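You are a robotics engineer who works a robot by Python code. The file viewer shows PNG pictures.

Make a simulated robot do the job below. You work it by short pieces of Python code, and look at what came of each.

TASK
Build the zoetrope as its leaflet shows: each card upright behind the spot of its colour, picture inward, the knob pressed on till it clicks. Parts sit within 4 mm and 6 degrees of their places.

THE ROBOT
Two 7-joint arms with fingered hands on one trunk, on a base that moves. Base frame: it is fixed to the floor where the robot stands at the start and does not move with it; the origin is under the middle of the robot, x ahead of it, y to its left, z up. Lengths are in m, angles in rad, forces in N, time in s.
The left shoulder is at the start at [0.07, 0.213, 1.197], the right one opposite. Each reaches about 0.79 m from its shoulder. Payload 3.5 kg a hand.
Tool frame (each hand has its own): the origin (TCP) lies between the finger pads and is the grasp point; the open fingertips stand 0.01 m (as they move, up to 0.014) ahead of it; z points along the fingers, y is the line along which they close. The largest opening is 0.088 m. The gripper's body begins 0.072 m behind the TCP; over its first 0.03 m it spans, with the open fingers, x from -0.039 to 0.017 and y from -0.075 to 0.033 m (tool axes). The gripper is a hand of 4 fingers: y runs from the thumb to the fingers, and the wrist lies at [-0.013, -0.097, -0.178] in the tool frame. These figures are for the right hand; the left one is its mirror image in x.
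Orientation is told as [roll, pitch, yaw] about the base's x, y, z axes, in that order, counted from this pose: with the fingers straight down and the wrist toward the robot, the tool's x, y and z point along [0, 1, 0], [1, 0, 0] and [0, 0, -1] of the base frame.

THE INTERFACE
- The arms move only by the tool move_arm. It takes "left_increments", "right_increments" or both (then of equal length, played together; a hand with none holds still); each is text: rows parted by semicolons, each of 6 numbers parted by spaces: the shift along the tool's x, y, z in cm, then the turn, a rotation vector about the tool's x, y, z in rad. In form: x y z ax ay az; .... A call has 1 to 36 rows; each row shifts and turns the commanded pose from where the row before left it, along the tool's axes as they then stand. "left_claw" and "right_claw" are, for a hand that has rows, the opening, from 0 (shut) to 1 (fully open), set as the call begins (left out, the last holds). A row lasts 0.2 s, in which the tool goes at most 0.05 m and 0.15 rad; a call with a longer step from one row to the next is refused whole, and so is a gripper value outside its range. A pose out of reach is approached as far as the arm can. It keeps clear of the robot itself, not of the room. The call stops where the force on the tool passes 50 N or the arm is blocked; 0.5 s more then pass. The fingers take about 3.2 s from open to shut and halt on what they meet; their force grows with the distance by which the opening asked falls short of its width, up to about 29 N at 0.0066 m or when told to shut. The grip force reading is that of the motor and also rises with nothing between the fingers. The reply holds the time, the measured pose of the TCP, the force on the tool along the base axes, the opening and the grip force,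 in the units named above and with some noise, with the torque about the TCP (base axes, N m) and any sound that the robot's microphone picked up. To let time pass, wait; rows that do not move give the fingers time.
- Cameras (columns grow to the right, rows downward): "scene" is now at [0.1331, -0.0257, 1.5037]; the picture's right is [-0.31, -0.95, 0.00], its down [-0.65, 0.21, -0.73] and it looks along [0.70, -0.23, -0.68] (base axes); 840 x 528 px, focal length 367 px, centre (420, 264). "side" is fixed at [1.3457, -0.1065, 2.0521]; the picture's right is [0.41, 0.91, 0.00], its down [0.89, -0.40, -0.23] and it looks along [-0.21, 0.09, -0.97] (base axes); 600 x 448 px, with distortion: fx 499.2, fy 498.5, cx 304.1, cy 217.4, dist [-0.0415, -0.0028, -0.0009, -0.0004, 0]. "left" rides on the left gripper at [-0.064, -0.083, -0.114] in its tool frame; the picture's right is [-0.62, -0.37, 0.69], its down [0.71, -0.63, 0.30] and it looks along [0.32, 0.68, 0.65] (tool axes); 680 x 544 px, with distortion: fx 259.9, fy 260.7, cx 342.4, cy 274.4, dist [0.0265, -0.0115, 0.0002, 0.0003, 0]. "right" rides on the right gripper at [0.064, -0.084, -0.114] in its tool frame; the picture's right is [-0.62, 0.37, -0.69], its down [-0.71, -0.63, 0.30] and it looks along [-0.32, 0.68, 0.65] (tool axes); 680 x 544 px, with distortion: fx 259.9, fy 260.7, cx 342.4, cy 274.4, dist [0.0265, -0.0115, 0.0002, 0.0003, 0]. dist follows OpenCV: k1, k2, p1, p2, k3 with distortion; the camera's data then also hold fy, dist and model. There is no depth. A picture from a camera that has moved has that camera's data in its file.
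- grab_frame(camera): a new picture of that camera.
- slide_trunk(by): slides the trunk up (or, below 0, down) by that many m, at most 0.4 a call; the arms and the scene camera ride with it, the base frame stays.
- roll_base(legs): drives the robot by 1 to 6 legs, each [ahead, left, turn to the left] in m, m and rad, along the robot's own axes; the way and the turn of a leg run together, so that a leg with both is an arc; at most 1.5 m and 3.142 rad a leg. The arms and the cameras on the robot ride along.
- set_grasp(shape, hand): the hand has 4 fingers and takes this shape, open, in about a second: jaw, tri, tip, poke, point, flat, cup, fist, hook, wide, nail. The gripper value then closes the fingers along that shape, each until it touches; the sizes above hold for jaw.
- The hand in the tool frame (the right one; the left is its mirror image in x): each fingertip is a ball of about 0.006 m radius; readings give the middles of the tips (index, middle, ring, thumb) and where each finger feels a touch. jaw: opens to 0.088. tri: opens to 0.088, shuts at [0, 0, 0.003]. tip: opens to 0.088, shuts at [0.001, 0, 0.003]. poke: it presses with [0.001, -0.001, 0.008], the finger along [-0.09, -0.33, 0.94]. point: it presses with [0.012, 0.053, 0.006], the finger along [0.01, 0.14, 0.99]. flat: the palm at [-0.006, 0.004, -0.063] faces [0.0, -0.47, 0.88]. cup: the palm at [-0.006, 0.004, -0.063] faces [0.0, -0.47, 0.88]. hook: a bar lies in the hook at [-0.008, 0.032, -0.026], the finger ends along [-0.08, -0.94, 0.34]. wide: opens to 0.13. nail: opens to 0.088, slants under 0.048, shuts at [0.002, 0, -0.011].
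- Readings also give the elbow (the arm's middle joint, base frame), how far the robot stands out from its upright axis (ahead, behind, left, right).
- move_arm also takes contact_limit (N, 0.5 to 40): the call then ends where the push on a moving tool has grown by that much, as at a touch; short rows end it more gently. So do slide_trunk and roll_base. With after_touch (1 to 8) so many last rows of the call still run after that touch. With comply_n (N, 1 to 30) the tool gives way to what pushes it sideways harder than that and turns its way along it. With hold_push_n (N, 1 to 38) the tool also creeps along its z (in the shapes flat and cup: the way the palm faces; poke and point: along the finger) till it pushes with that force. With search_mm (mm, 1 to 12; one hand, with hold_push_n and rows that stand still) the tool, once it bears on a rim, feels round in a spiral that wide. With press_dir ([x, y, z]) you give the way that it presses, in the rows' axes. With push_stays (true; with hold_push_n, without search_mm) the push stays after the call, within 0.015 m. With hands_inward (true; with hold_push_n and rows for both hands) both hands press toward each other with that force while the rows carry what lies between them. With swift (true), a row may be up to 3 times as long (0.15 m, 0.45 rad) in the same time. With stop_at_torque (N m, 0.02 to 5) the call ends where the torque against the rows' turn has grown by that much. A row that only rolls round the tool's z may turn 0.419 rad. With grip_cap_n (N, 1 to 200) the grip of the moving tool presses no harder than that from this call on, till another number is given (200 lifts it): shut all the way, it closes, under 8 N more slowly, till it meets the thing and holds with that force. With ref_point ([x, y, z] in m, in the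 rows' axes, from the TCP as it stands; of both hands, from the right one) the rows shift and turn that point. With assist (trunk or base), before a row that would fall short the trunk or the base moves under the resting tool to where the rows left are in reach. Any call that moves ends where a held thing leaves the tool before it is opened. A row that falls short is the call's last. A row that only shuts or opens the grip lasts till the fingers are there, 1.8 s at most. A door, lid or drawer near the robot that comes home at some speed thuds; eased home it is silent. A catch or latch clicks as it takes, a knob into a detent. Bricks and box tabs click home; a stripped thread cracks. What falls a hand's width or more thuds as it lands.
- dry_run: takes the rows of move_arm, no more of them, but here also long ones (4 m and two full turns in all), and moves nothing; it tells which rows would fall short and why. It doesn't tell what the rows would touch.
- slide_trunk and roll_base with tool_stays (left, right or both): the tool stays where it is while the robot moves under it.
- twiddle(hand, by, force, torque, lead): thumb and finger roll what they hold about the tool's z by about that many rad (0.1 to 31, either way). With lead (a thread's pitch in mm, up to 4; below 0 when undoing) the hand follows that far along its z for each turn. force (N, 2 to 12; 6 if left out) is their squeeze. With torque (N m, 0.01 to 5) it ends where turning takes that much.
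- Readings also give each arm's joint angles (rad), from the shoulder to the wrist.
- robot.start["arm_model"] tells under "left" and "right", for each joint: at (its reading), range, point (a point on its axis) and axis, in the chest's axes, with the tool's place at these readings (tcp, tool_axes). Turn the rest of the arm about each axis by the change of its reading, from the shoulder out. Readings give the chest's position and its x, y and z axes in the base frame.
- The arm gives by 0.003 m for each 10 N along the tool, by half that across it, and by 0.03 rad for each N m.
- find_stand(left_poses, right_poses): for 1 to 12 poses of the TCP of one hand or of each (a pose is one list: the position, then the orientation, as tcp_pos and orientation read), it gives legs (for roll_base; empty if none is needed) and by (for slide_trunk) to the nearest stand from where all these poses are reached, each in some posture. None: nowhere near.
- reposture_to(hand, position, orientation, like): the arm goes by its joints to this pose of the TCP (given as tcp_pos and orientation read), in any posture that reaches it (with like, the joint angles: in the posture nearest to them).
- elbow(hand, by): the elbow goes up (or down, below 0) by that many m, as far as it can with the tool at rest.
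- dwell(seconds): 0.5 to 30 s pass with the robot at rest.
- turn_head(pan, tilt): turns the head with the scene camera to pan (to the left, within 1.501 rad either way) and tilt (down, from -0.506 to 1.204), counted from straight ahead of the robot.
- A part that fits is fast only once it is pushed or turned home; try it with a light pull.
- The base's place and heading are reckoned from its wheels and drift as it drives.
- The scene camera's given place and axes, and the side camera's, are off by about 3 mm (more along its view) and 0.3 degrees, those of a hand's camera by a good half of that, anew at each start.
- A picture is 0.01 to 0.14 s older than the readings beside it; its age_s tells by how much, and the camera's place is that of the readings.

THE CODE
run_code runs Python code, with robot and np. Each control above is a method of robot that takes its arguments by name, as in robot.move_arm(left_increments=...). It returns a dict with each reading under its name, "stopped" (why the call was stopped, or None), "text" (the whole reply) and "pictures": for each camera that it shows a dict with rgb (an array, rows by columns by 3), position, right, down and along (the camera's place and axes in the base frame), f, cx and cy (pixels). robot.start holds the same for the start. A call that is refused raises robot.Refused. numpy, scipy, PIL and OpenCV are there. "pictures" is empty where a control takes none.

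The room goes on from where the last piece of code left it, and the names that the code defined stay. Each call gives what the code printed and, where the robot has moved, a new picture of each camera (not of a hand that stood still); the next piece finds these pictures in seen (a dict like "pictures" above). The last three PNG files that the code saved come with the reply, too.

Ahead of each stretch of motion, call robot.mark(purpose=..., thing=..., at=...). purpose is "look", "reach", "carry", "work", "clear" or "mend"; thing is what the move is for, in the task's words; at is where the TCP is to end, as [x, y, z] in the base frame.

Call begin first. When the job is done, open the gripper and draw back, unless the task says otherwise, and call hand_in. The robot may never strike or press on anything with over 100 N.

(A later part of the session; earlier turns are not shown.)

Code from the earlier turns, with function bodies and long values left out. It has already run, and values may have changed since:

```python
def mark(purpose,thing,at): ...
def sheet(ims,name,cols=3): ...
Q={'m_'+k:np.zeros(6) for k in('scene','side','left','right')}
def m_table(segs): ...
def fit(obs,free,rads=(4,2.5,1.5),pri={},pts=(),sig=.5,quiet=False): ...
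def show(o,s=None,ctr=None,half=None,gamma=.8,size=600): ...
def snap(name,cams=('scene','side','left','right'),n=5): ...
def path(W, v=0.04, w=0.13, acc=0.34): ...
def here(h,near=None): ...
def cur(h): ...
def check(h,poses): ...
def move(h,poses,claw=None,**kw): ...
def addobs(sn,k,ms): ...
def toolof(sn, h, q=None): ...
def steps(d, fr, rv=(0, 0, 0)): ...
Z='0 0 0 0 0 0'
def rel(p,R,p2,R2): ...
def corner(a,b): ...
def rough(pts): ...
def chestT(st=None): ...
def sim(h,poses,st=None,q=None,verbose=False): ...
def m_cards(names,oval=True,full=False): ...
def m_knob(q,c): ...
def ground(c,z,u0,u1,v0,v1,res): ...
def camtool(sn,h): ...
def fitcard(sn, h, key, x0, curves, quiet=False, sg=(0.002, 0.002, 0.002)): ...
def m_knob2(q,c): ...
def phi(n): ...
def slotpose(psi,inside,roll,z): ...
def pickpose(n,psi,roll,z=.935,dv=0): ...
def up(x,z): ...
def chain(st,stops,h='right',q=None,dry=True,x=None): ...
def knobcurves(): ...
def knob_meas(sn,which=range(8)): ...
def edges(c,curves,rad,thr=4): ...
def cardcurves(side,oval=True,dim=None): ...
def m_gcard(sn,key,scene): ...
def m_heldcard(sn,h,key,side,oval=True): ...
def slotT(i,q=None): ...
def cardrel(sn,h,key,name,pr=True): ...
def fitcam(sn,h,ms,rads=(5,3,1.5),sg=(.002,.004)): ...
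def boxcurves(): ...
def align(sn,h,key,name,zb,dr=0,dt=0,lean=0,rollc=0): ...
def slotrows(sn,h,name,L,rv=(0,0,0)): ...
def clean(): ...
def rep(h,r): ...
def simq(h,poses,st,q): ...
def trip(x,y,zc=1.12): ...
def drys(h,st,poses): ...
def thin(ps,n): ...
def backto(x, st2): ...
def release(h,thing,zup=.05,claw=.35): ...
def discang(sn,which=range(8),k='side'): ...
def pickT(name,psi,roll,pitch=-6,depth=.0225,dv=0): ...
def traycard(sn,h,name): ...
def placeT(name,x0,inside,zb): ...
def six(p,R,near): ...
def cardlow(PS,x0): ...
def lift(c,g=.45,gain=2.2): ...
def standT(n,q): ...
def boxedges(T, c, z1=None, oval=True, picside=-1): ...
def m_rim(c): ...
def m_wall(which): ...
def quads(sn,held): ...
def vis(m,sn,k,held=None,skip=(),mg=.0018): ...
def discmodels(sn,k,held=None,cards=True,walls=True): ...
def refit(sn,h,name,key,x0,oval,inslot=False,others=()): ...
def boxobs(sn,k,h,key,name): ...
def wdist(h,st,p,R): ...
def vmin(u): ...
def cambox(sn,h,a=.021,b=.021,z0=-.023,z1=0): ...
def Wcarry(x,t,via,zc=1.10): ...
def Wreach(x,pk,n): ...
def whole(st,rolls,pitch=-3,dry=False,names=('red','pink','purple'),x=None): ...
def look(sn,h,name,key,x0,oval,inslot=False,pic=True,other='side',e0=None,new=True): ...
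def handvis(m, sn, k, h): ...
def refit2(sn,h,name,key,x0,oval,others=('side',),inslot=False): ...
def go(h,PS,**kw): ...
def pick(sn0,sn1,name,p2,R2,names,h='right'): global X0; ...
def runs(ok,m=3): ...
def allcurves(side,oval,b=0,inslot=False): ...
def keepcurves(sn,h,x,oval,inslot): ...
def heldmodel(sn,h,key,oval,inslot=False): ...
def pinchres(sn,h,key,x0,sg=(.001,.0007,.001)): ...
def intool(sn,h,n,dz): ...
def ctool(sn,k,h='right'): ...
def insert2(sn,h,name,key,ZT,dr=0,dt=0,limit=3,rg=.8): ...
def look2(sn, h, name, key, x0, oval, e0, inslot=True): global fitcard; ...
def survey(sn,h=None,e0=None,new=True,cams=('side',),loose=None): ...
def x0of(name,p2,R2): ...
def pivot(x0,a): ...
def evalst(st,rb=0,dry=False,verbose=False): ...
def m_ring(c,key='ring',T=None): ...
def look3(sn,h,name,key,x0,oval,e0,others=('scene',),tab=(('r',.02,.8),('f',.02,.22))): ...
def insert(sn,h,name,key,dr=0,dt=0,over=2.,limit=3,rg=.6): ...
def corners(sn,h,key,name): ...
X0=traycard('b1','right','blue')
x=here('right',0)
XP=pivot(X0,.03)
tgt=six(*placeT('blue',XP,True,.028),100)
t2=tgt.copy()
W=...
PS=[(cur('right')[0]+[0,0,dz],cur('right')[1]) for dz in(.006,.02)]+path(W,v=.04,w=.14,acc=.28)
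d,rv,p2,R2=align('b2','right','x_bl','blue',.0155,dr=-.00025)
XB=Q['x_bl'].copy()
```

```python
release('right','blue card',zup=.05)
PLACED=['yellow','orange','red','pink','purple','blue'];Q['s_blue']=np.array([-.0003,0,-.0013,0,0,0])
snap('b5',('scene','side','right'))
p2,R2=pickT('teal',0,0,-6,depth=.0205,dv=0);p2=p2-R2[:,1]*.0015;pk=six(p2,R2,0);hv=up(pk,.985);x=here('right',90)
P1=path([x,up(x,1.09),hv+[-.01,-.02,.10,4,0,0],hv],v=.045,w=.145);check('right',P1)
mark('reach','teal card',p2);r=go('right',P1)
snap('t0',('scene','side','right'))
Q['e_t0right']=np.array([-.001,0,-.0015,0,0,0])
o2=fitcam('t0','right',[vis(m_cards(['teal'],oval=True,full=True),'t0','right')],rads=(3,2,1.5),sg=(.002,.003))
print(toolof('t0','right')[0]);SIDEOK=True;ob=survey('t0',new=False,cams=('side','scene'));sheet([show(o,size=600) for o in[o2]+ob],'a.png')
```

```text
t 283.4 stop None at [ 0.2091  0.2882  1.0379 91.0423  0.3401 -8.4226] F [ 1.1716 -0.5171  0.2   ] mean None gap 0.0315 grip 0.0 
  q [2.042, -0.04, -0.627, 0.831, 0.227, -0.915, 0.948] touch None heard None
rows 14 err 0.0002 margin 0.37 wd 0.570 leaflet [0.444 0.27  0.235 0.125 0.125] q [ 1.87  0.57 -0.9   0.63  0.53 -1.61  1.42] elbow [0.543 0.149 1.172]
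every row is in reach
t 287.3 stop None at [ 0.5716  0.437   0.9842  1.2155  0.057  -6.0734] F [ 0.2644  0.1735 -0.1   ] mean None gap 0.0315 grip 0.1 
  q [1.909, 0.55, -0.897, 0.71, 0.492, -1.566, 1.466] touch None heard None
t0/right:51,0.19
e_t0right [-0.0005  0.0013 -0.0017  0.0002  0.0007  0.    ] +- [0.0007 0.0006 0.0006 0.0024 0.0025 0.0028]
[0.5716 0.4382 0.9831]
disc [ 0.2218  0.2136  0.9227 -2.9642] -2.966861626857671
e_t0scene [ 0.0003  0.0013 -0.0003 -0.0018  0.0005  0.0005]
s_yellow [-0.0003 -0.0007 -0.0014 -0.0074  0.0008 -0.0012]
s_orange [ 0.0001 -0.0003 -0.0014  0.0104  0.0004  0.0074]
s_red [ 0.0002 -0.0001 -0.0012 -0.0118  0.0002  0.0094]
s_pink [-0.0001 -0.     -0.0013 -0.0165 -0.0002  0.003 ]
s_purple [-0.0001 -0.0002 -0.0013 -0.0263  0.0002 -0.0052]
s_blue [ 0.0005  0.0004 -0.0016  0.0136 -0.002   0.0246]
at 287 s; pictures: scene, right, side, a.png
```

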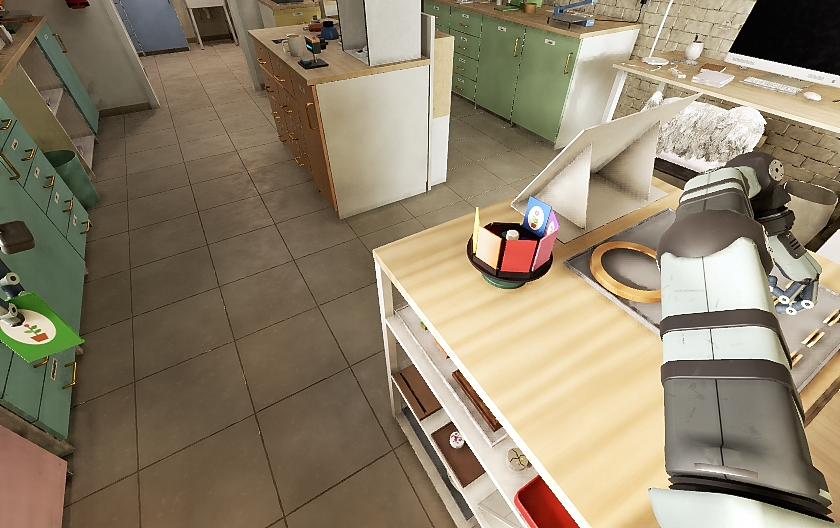

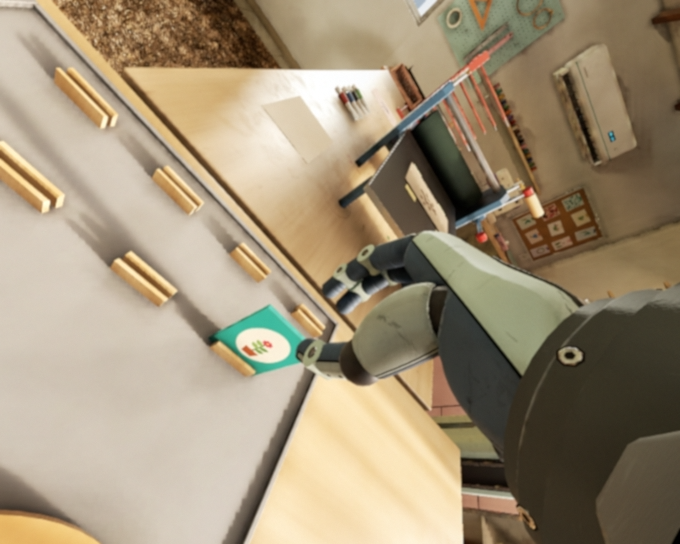

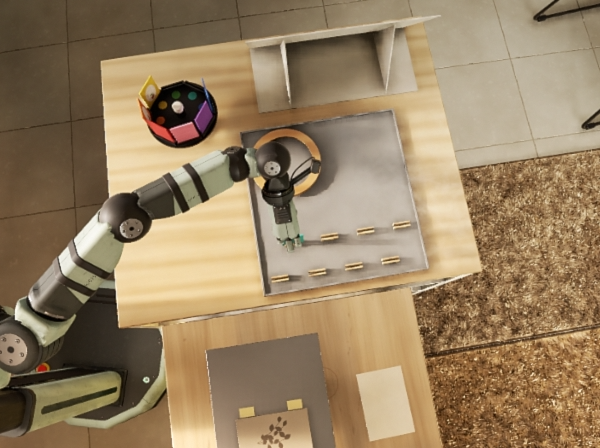

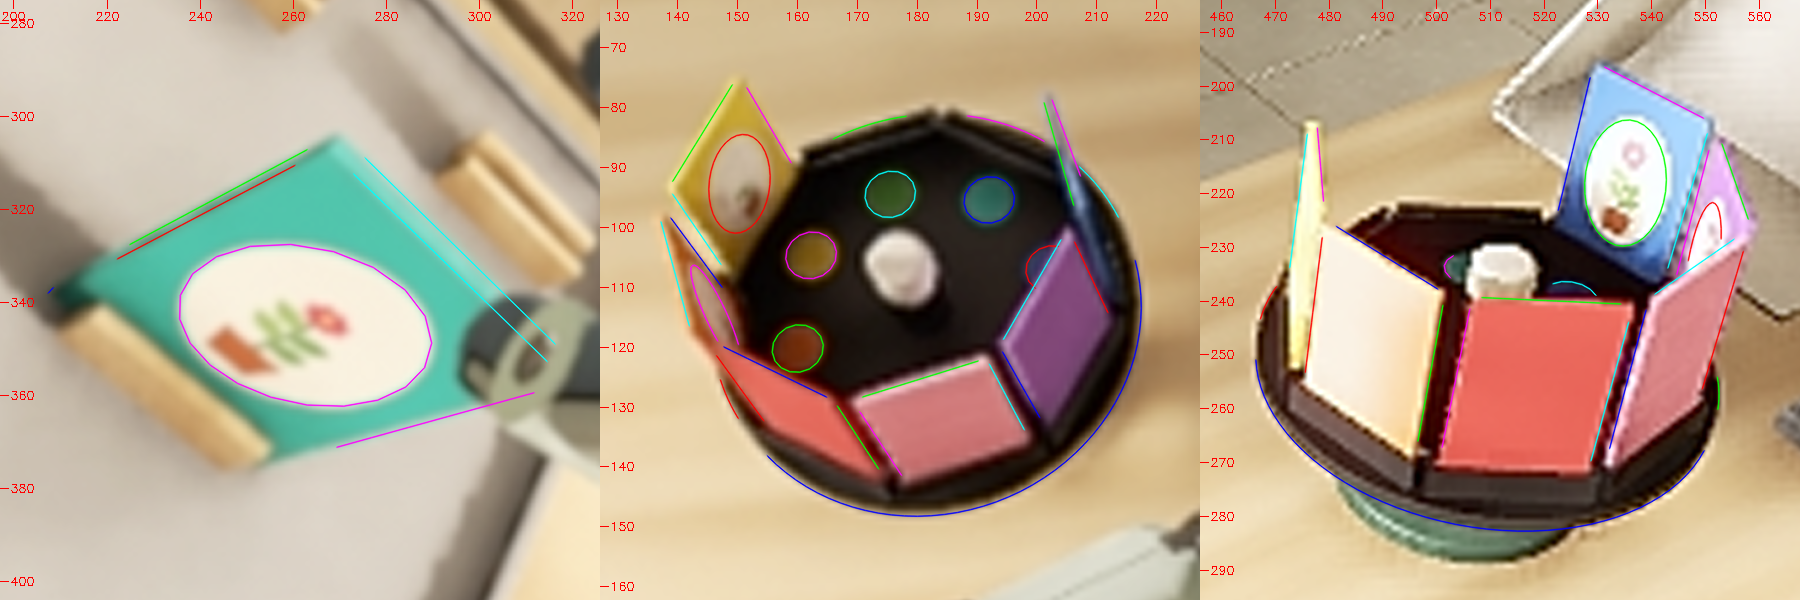

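```python
d,rv=rel(*toolof('t0','right'),p2,R2);r=go('right',steps(d,[1.5,3,3,2,1],rv))
snap('t1',('scene','right'));Q['e_t1right']=np.array([-.001,0,-.0018,0,0,0])
o2=fitcam('t1','right',[vis(m_cards(['teal'],oval=True,full=True),'t1','right')],rads=(3,2,1.5),sg=(.002,.003))
e=rel(*toolof('t1','right'),p2,R2);X0=traycard('t1','right','teal');print('left',np.round(e[0]*1e3,1),e[1],'X0',X0)
sheet([show(o2,size=600)],'a.png')
assert abs(e[0][1])<.003
r=move('right',Z,claw=0);print(r['right_fingertips'])
x=here('right',0);XP=pivot(X0,.03);tgt=six(*placeT('teal',XP,True,.028),140);t2=tgt.copy();t2[:3]+=slotT(7)[1]@[0,.003,0];print(tgt)
W=[up(x,x[2]+.02),x+[0,-.002,.055,0,0,0],x+[-.03,-.04,.125,10,0,0],[.36,.28,1.125,80,0,-6],up(t2,1.135)+np.r_[slotT(7)[1]@[0,.002,0],0,0,0],up(t2,1.09),t2]
PS=[(cur('right')[0]+[0,0,dz],cur('right')[1]) for dz in(.006,.02)]+path(W,v=.04,w=.14,acc=.28)
check('right',PS);cardlow(PS,XP)
```

```text
t 288.6 stop None at [ 0.5739  0.4366  0.9335  0.5792  0.     -6.1306] F [ 0.4123  0.0058 -0.1   ] mean None gap 0.0315 grip 0.0 
  q [1.826, 0.579, -0.782, 0.71, 0.515, -1.496, 1.518] touch None heard None
t1/right:39,0.16
e_t1right [ 0.0006  0.0006 -0.001  -0.0004  0.0002  0.0001] +- [0.0007 0.0005 0.0005 0.0024 0.0027 0.0029]
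left [-0.2 -1.1 -0. ] [ 0.0032 -0.0003 -0.0077] X0 [-0.0002  0.0006 -0.0184  0.1079 -0.0007 -0.0076]
t 290.9 stop None at [ 0.574   0.4365  0.9338  0.5792  0.     -6.1306] F [ 0.1106  0.7535 -0.1   ] mean [0.0168 0.0148 0.08  ] gap 0.0 grip 29.1 
  q [1.826, 0.579, -0.782, 0.71, 0.515, -1.496, 1.518] touch [[0.007, -0.0002, 0.003], [-0.0084, -0.0004, 0.0024], None, [0.0002, -0.0029, 0.0022]] heard None
[[0.007, 0.0022, 0.0031], [-0.0091, 0.0032, 0.0025], [-0.021, -0.006, -0.0501], [-0.0003, -0.0058, 0.0012]]
[  0.1591   0.2568   1.0205 144.7317   0.0662  -7.9001]
rows 27 err 0.0002 margin 0.26 wd 0.541 leaflet [0.438 0.278 0.228 0.141 0.141] q [ 2.18  0.1  -0.49  1.02 -0.25 -0.37  0.35] elbow [0.489 0.027 1.265]
every row is in reach
[0.574 0.437 0.94 ] [ 1.  0. -6.] [0.571 0.41  0.87 ] [0.57  0.462 0.87 ]
[0.574 0.437 0.954] [ 1.  0. -6.] [0.571 0.41  0.884] [0.57  0.462 0.884]
[0.574 0.436 0.965] [ 1.  0. -6.] [0.571 0.409 0.895] [0.57  0.461 0.895]
[0.571 0.431 0.986] [ 2.  0. -6.] [0.568 0.405 0.916] [0.567 0.457 0.916]
[0.563 0.42  1.015] [ 4.  0. -6.] [0.561 0.394 0.945] [0.557 0.445 0.945]
[0.545 0.402 1.043] [11.  0. -6.] [0.546 0.376 0.973] [0.536 0.426 0.973]
[0.524 0.386 1.059] [18.  0. -6.] [0.529 0.36  0.989] [0.512 0.409 0.989]
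[0.503 0.371 1.071] [26.  0. -6.] [0.511 0.347 1.001] [0.488 0.393 1.001]
[0.482 0.358 1.08 ] [34.  0. -6.] [0.494 0.334 1.011] [0.465 0.377 1.01 ]
[0.461 0.344 1.088] [42.  0. -6.] [0.476 0.323 1.019] [0.442 0.361 1.019]
[0.441 0.331 1.096] [50.  0. -6.] [0.458 0.312 1.026] [0.419 0.345 1.026]
[0.42  0.319 1.103] [57.  0. -6.] [0.44  0.302 1.033] [0.396 0.33  1.033]
[0.398 0.308 1.109] [65.  0. -6.] [0.42  0.294 1.039] [0.373 0.316 1.039]
[0.376 0.299 1.114] [73.  0. -6.] [0.4   0.288 1.044] [0.351 0.303 1.044]
[0.354 0.29  1.119] [81.  0. -6.] [0.379 0.283 1.049] [0.328 0.29  1.049]
[0.331 0.282 1.123] [88.  0. -6.] [0.357 0.279 1.053] [0.305 0.28  1.053]
[0.308 0.276 1.126] [96.  0. -7.] [0.334 0.276 1.056] [0.283 0.27  1.056]
[0.284 0.271 1.128] [104.   0.  -7.] [0.31  0.274 1.059] [0.26  0.262 1.059]
[0.26  0.267 1.13 ] [112.   0.  -7.] [0.285 0.274 1.06 ] [0.237 0.255 1.06 ]
[0.235 0.263 1.131] [120.   0.  -7.] [0.259 0.274 1.061] [0.214 0.249 1.061]
[0.211 0.26  1.131] [127.   0.  -7.] [0.233 0.274 1.061] [0.192 0.243 1.061]
[0.187 0.257 1.129] [135.   0.  -8.] [0.206 0.274 1.059] [0.17  0.237 1.059]
[0.162 0.254 1.122] [143.   0.  -8.] [0.179 0.274 1.052] [0.148 0.233 1.052]
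[0.157 0.254 1.086] [145.   0.  -8.] [0.173 0.275 1.016] [0.144 0.232 1.016]
[0.157 0.254 1.053] [145.   0.  -8.] [0.173 0.275 0.983] [0.144 0.233 0.983]
[0.157 0.254 1.031] [145.   0.  -8.] [0.173 0.275 0.962] [0.144 0.233 0.962]
[0.157 0.254 1.02 ] [145.   0.  -8.] [0.173 0.275 0.951] [0.144 0.233 0.951]
at 291 s; pictures: scene, right, side, a.png
```

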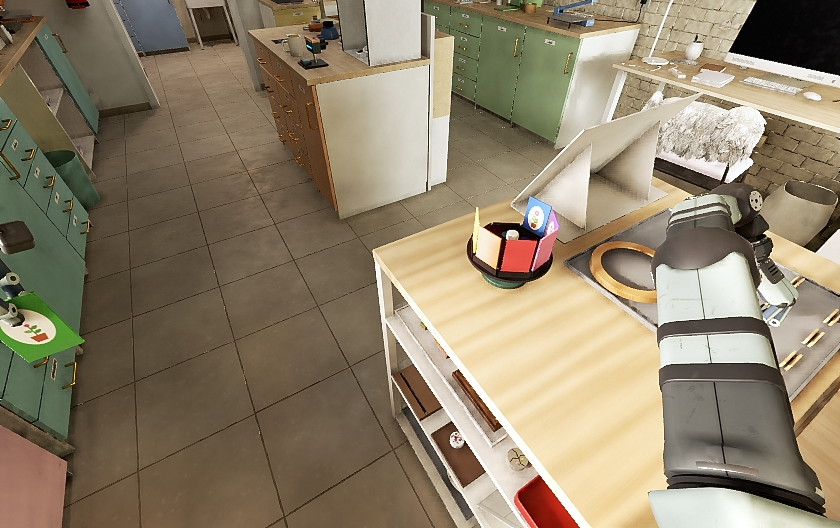

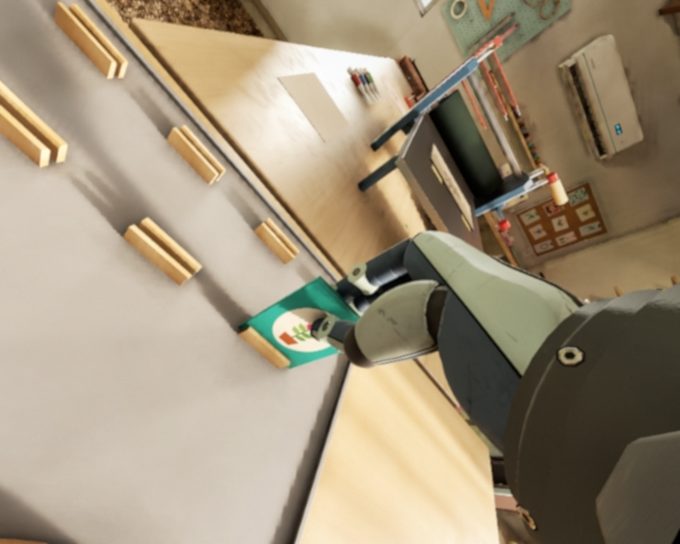

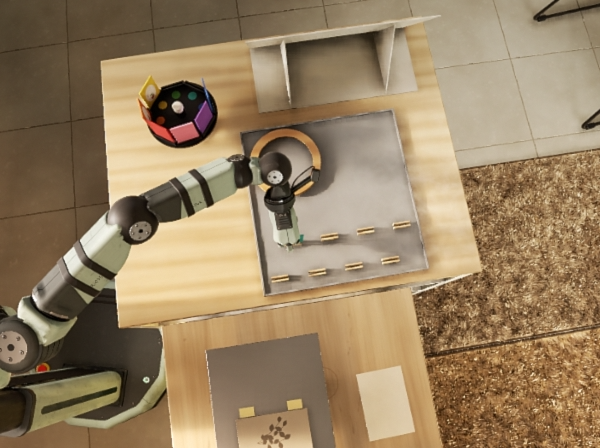

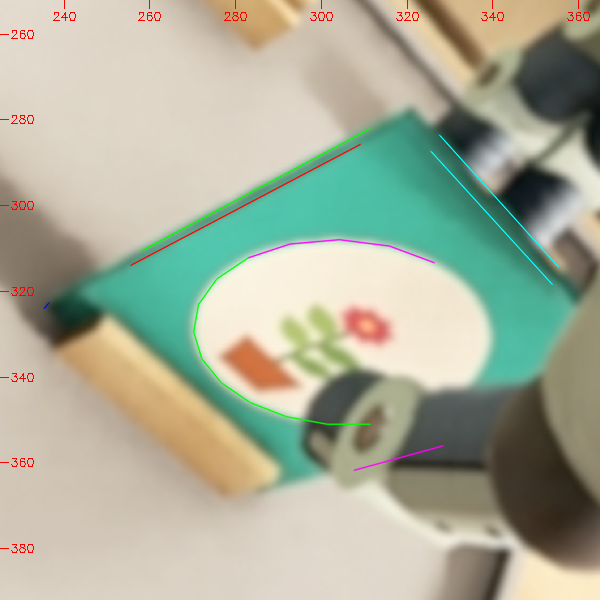

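```python
mark('carry','teal card',tgt[:3]-[0,0,.029]);r=go('right',PS)
SIDEOK=False
oc,o=look('t2','right','teal','x_t',X0,True,e0=[-.001,0,-.001,0,0,0])
oo=refit2('t2','right','teal','x_t',X0,True)
```

```text
t 297.3 stop None at [  0.1571   0.2554   1.0225 144.8081   0.1135  -7.7349] F [ 0.1479 -0.1677 -0.3   ] mean None gap 0.0 grip 29.4 
  q [2.187, 0.106, -0.504, 1.033, -0.265, -0.365, 0.351] touch [[0.007, -0.0009, 0.0036], [-0.0072, -0.0002, 0.0017], None, [-0.0001, -0.0036, 0.0017]] heard None
cam [-0.0011 -0.0006 -0.0006 -0.0002  0.0023  0.0006] {'yellow': np.float64(0.004), 'orange': np.float64(-0.0), 'red': np.float64(-0.0), 'pink': np.float64(-0.0), 'purple': np.float64(-0.032), 'blue': np.float64(0.004)}
x_t [ 0.0005  0.0032 -0.0204  0.1904 -0.0129 -0.0734] bloom [0.0001] pinch [-0.1595 -1.4129  2.4636]
radial,tang,z(mm): cornerA [ -0.81 -21.78  32.1 ] cornerB [-4.26 29.7  31.38] mid [-2.53  3.96 31.74] top [  2.06   5.5  119.7 ]
t2/right:98,0.26 t2/side:22,0.26
x_t [ 0.0005  0.0033 -0.0203  0.1857 -0.0156 -0.0833] +- [0.0003 0.0004 0.0005 0.0039 0.0032 0.0061]
x_b [0.0002] +- [0.0001]
pinch [-0.0519 -1.7372  2.3884]
radial,tang,z(mm): cornerA [ -0.01 -22.06  32.09] cornerB [-3.96 29.38 31.2 ] mid [-1.99  3.66 31.65] top [  2.18   5.5  119.63]
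at 297 s; pictures: scene, right, side, a.png
```

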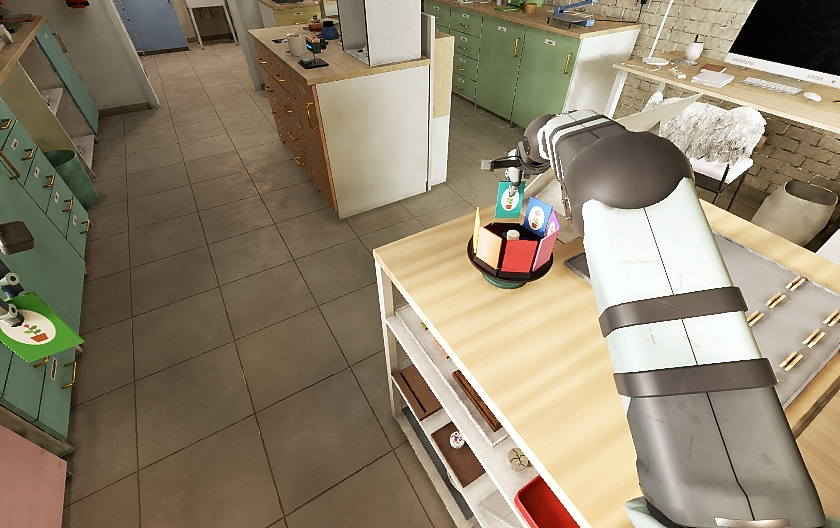

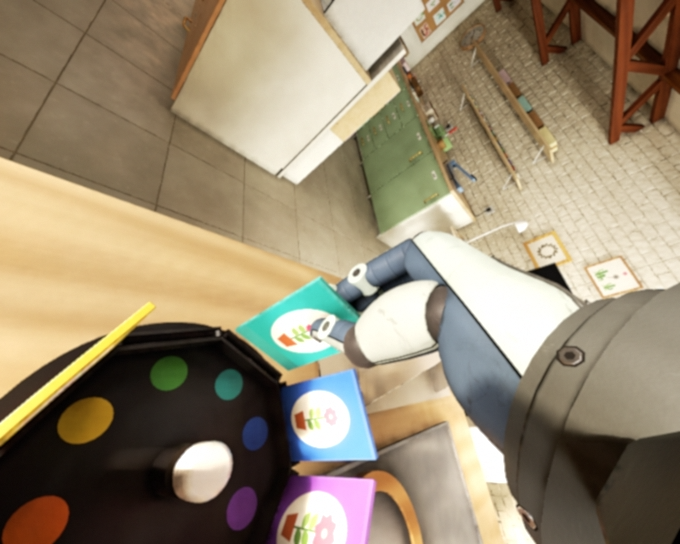

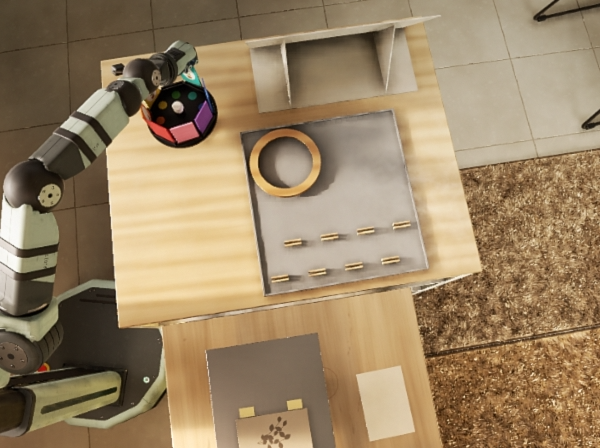

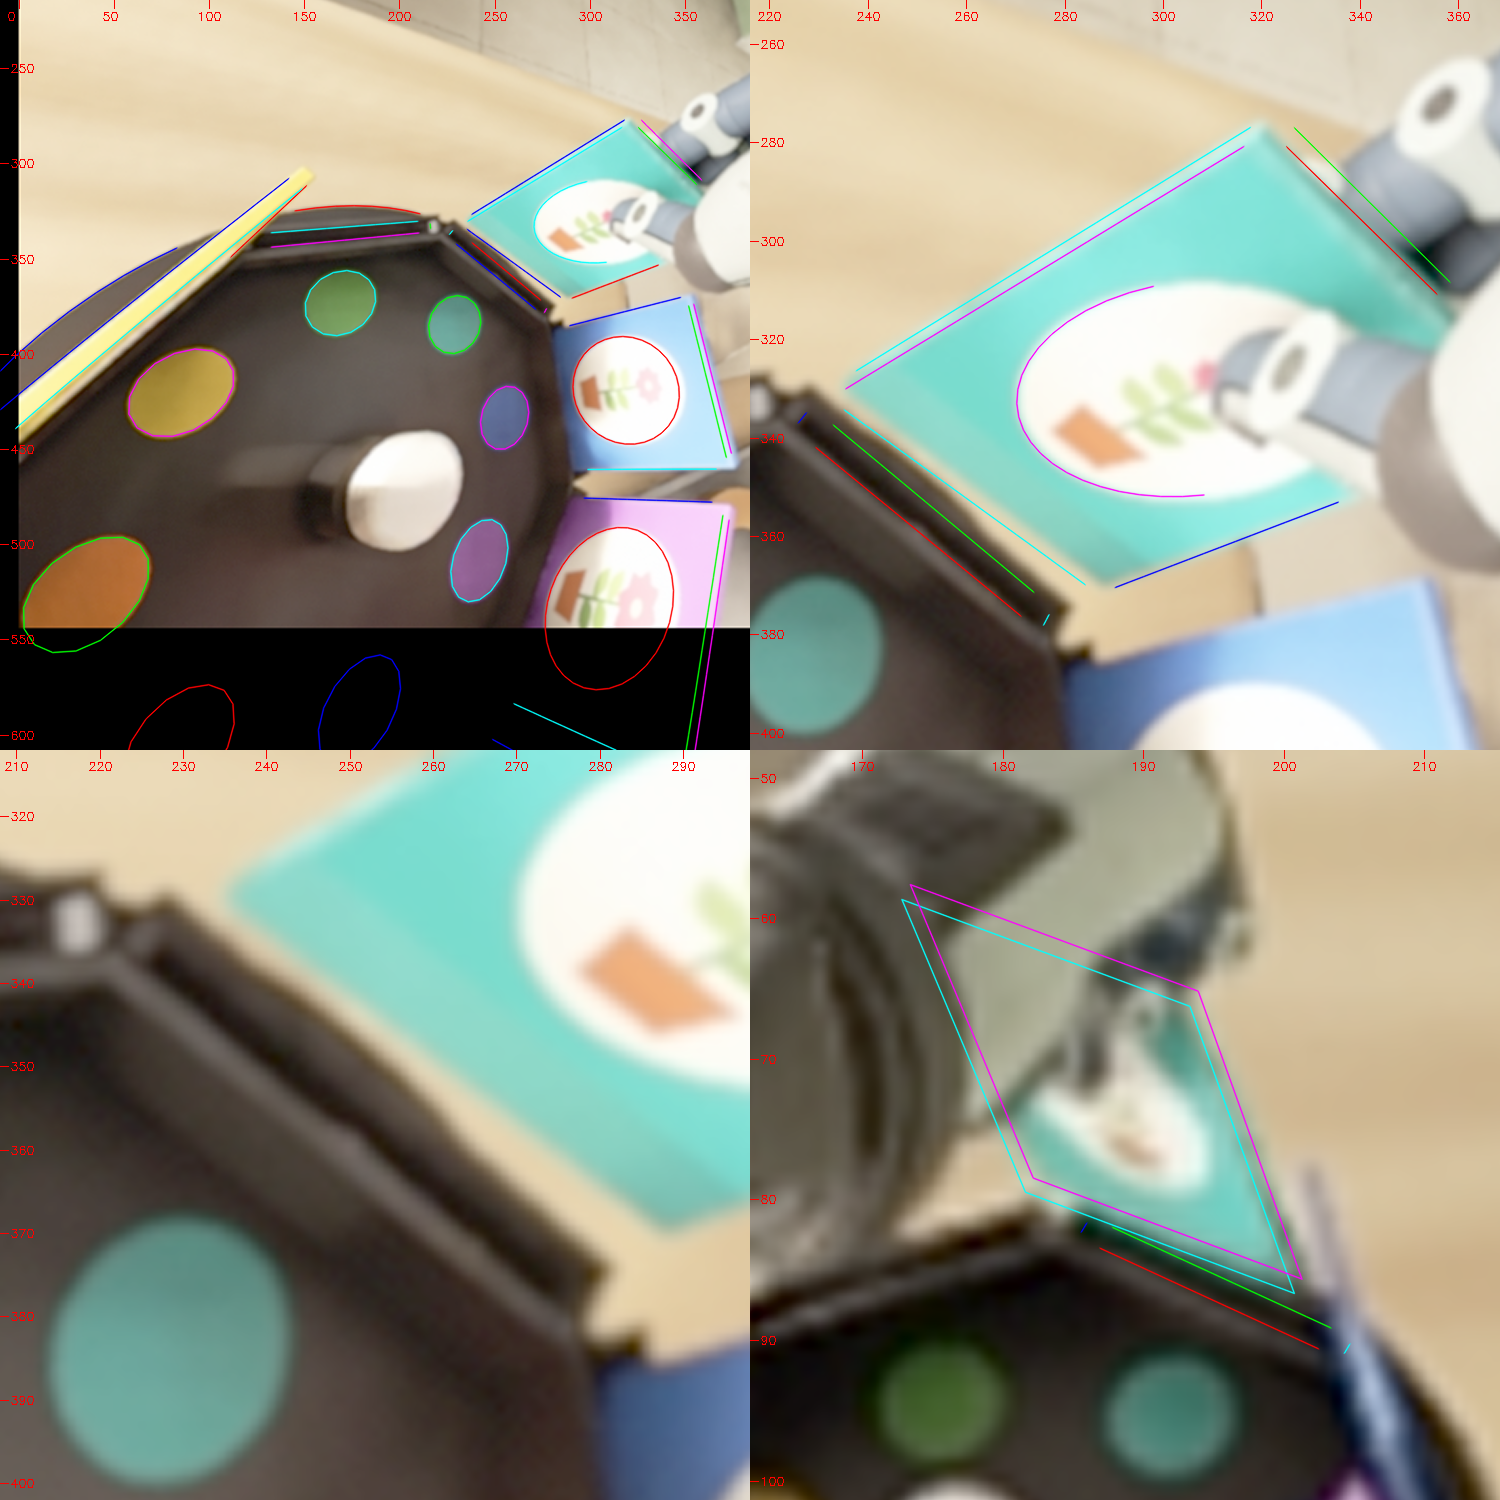

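```python
Q['x_t']=np.array([0,.0025,-.018,.165,-.005,-.08]);Q['x_b']=np.zeros(1)
o1=addobs('t2','scene',[m_table([('r',.02,.8),('f',.02,.22)])]+discmodels('t2','scene',cards=False));fit([o1],['e_t2scene'],rads=(2,1.5),quiet=True)
o=refit('t2','right','teal','x_t',X0,True)
oo=refit2('t2','right','teal','x_t',X0,True,others=('side','scene'))
sheet([show(o,size=600) for o in oo],'a.png')
```

```text
x_t [ 0.0009  0.0015 -0.0198  0.1505 -0.0302 -0.0419] bloom [-0.0001] pinch [-0.3847 -0.4588  1.592 ]
radial,tang,z(mm): cornerA [  0.25 -22.55  31.64] cornerB [-1.51 28.99 30.06] mid [-0.63  3.22 30.85] top [  0.46   5.96 118.9 ]
t2/right:111,0.13 t2/side:21,0.14 t2/scene:44,0.06
x_t [ 0.0008  0.0018 -0.0195  0.1513 -0.0309 -0.0423] +- [0.0002 0.0003 0.0003 0.0024 0.0028 0.0042]
x_b [-0.0001] +- [0.0001]
pinch [-0.2287 -0.8934  1.2526]
radial,tang,z(mm): cornerA [  0.51 -22.76  31.32] cornerB [-1.26 28.79 29.7 ] mid [-0.38  3.01 30.51] top [  0.79   5.82 118.56]
at 297 s; pictures: a.png
```

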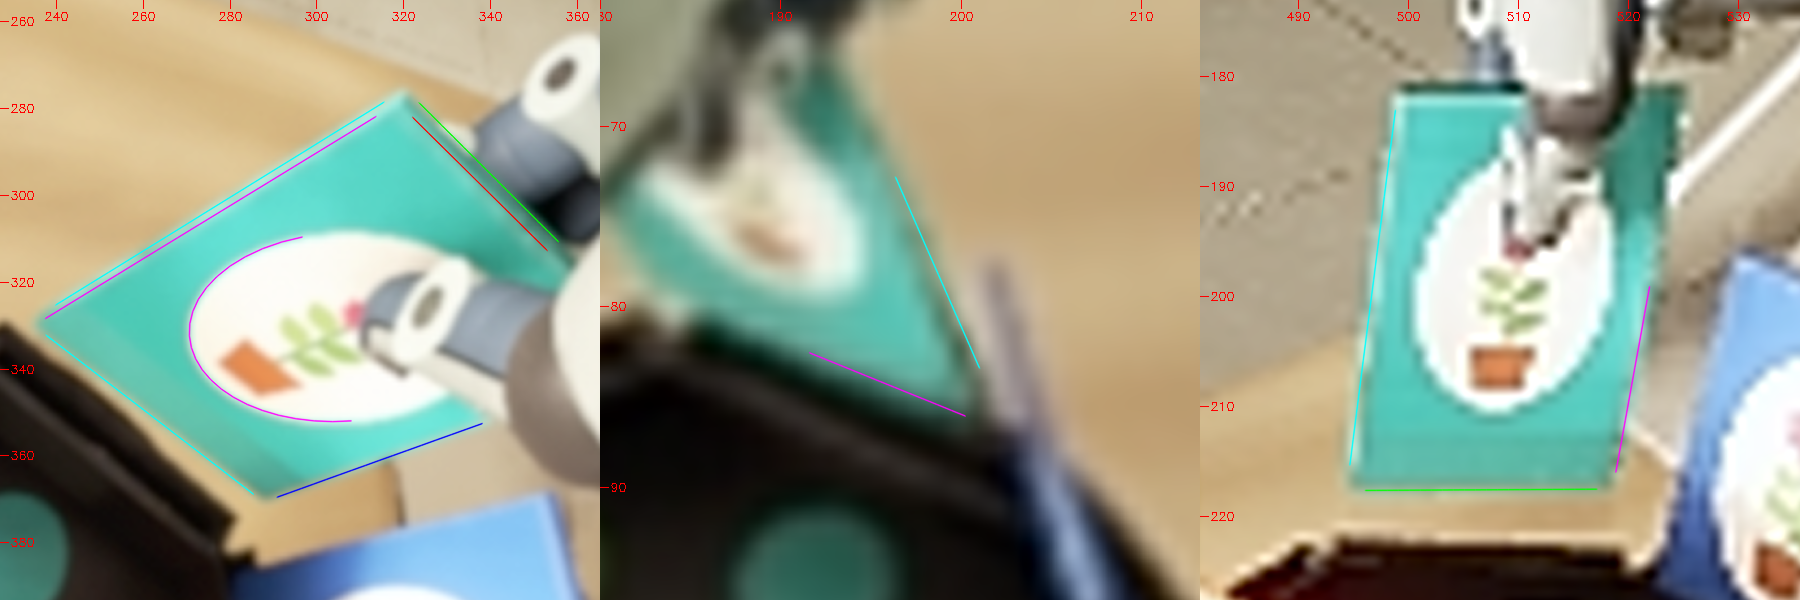

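```python
d,rv,p2,R2=align('t2','right','x_t','teal',.0155,dr=-.0001)
r=go('right',steps(d,[1,2,2,1],rv)+'; '+Z)
XB=Q['x_t'].copy();snap('t3',('scene','side','right'))
oc,o=look2('t3','right','teal','x_t',XB,True,Q['e_t2right'],inslot=False)
o1=addobs('t3','scene',[m_table([('r',.02,.8),('f',.02,.22)])]+discmodels('t3','scene',cards=False));fit([o1],['e_t3scene'],rads=(2,1.5),quiet=True)
oo=refit2('t3','right','teal','x_t',XB,True,others=('side','scene'))
```

```text
d [-5.27 -2.65 14.72] rv [-0.014  0.027  0.038] to [0.1595 0.257  1.0068] [142.8866   1.945   -8.6336]
t 298.5 stop None at [  0.1606   0.2589   1.0063 143.1329   1.8687  -8.771 ] F [ 0.0512 -0.1933 -0.1   ] mean None gap 0.0 grip 29.2 
  q [2.182, 0.112, -0.496, 1.089, -0.246, -0.29, 0.368] touch [[0.0072, -0.0005, 0.0031], [-0.0079, -0.0002, 0.0027], None, [0.0008, -0.003, 0.0017]] heard None
cam [-0.0008 -0.0012 -0.      0.0001 -0.0016  0.0019] {'yellow': np.float64(0.003), 'orange': np.float64(-0.0), 'red': np.float64(-0.0), 'pink': np.float64(0.0), 'purple': np.float64(-0.031), 'blue': np.float64(0.005)}
x_t [ 0.0009  0.0013 -0.0201  0.1531 -0.0284 -0.0546] bloom [-0.0001] pinch [-0.1385 -0.0807  0.5641]
radial,tang,z(mm): cornerA [ -0.38 -25.51  15.59] cornerB [-1.29 26.08 15.65] mid [-0.84  0.28 15.62] top [ -0.95   0.17 103.72]
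t3/right:107,0.14 t3/side:10,0.06 t3/scene:43,0.17
x_t [ 0.0009  0.0017 -0.0195  0.1541 -0.0324 -0.053 ] +- [0.0002 0.0003 0.0004 0.0027 0.0029 0.0042]
x_b [-0.] +- [0.0001]
pinch [-0.0082 -0.6585 -0.0057]
radial,tang,z(mm): cornerA [ -0.09 -25.89  15.12] cornerB [-0.9  25.7  14.99] mid [-0.5  -0.1  15.05] top [ -0.52   0.13 103.15]
at 299 s; pictures: scene, right, side, a.png
```

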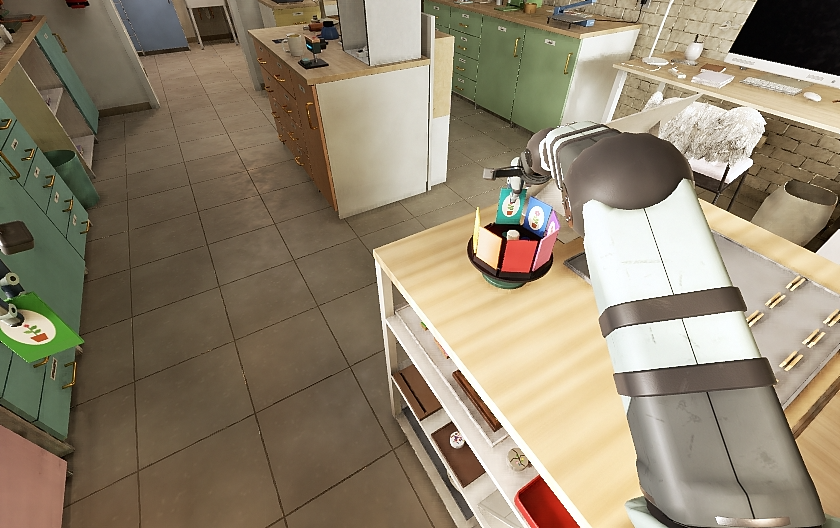

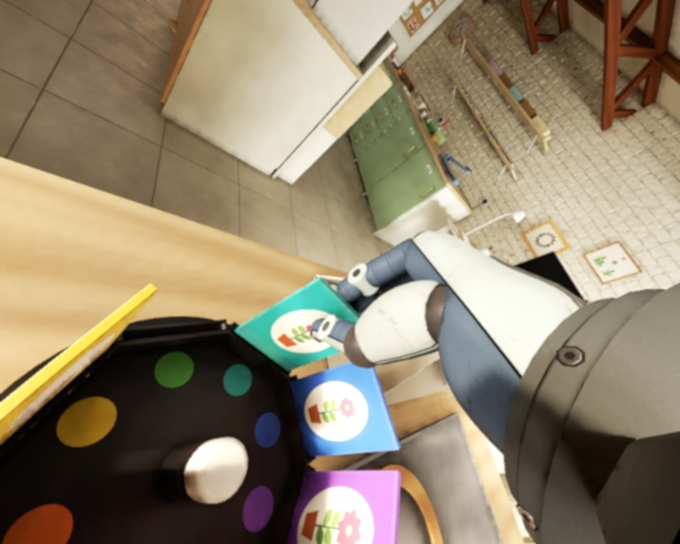

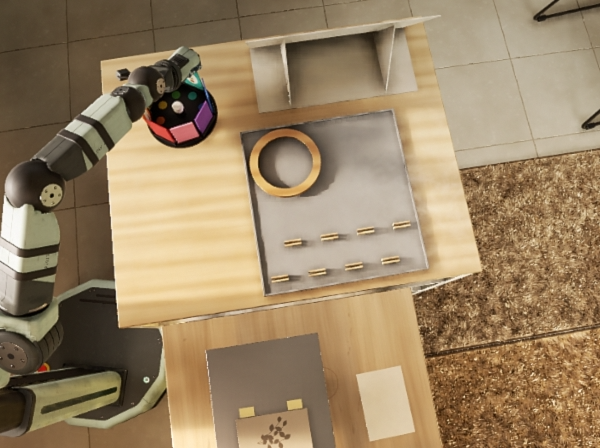

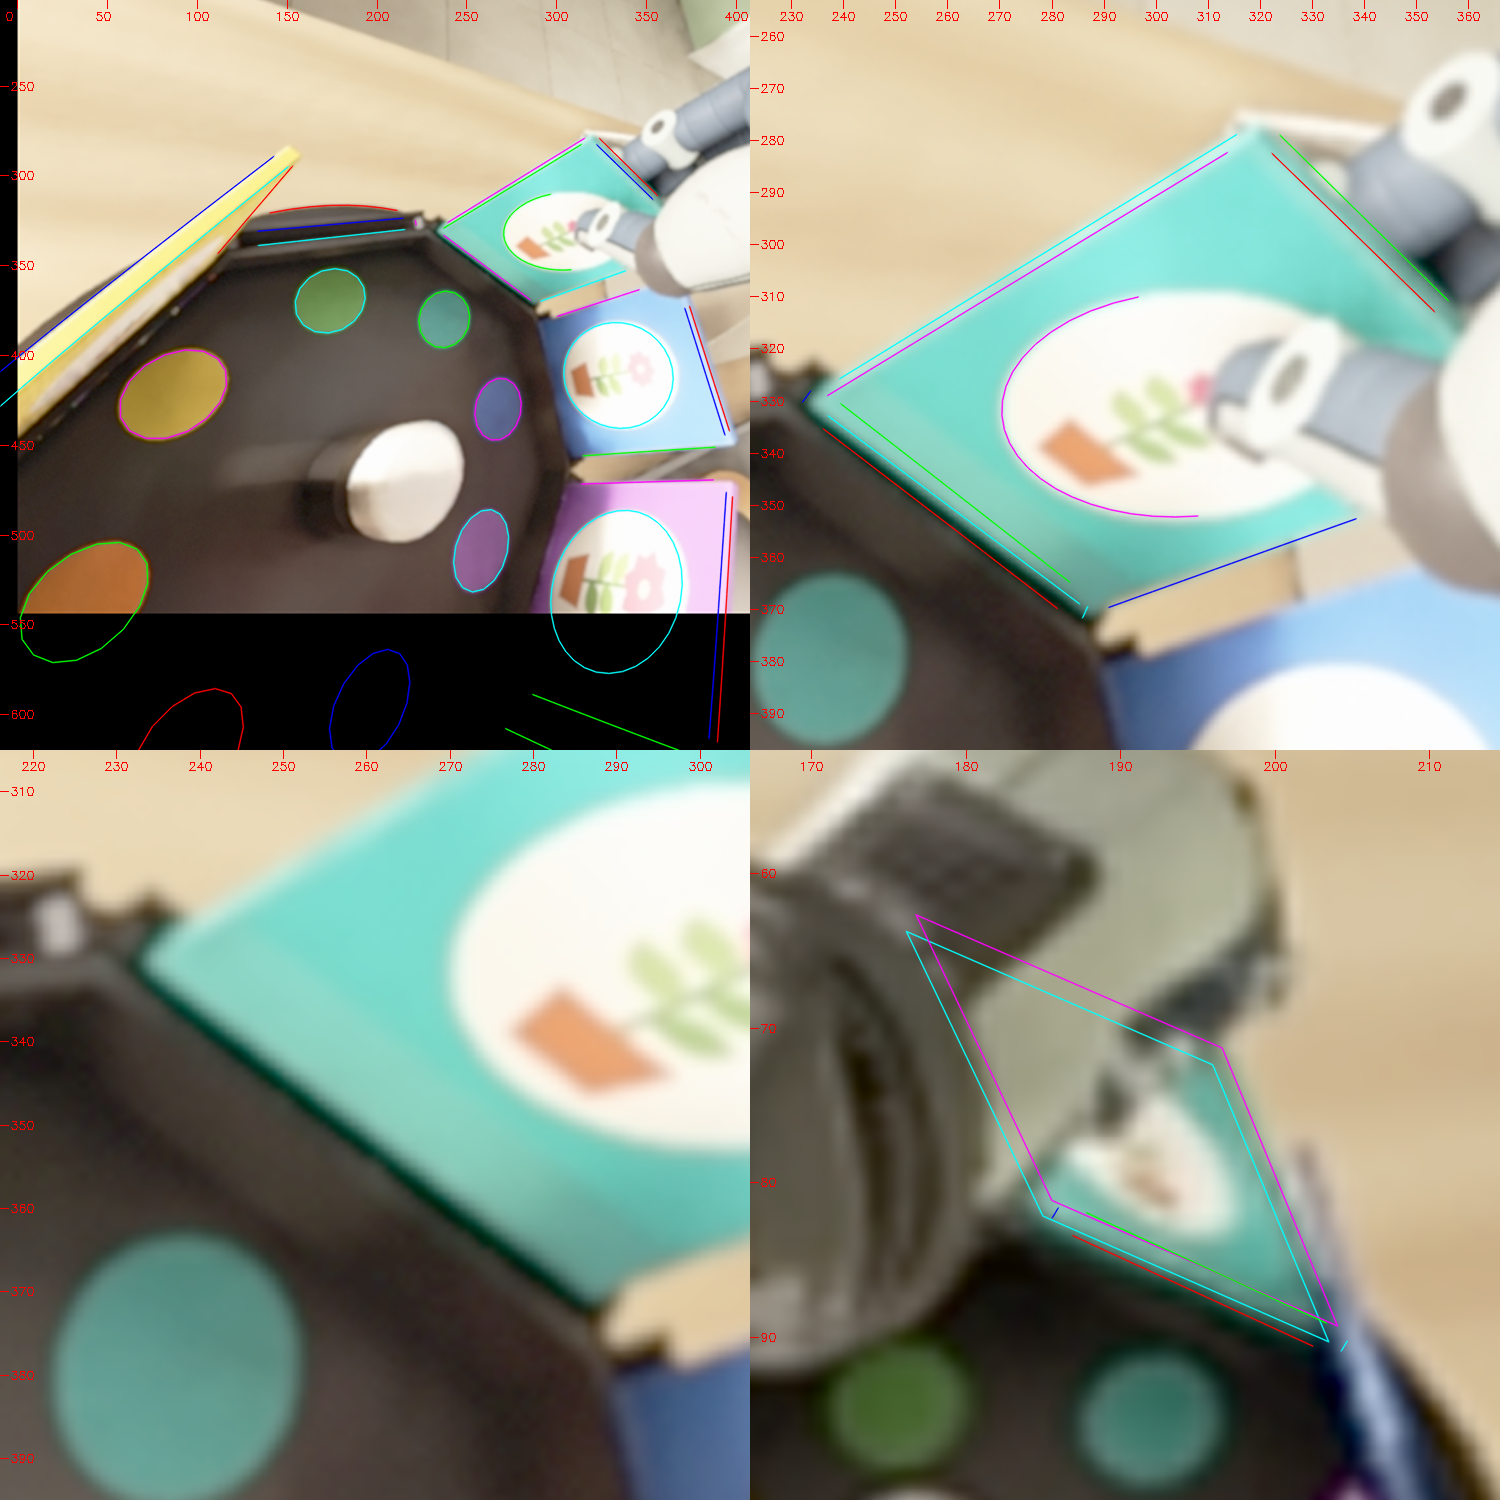

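```python
r=insert('t3','right','teal','x_t',dr=0,dt=0,rg=.8)
snap('t4',('scene','side','right'));oc,o=look2('t4','right','teal','x_t',Q['x_t'].copy(),True,Q['e_t3right'])
```

```text
t 301.3 stop None at [  0.1602   0.2587   0.9893 142.2734   1.8687  -8.771 ] F [ 0.8047 -0.304   3.4   ] mean [-0.1589 -0.2594  3.18  ] gap 0.0 grip 28.8 
  q [2.149, 0.108, -0.487, 1.091, -0.223, -0.262, 0.382] touch [[0.0073, -0.0011, 0.0035], [-0.0071, -0.0002, 0.0017], None, [0.0001, -0.0028, 0.0021]] heard None
cam [ 0.0005 -0.0021  0.0003  0.0023  0.0097 -0.0029] {'yellow': np.float64(0.0), 'orange': np.float64(-0.0), 'red': np.float64(0.0), 'pink': np.float64(-0.0), 'purple': np.float64(-0.029), 'blue': np.float64(0.017)}
x_t [ 0.001   0.0016 -0.0201  0.1638 -0.0333 -0.0432] bloom [-0.0002] pinch [-0.1698 -0.1535  0.6549]
radial,tang,z(mm): cornerA [ -1.13 -25.42  -0.39] cornerB [-0.36 26.18 -0.3 ] mid [-0.75  0.38 -0.35] top [-0.81  0.24 87.75]
at 301 s; pictures: scene, right, side, a.png
```

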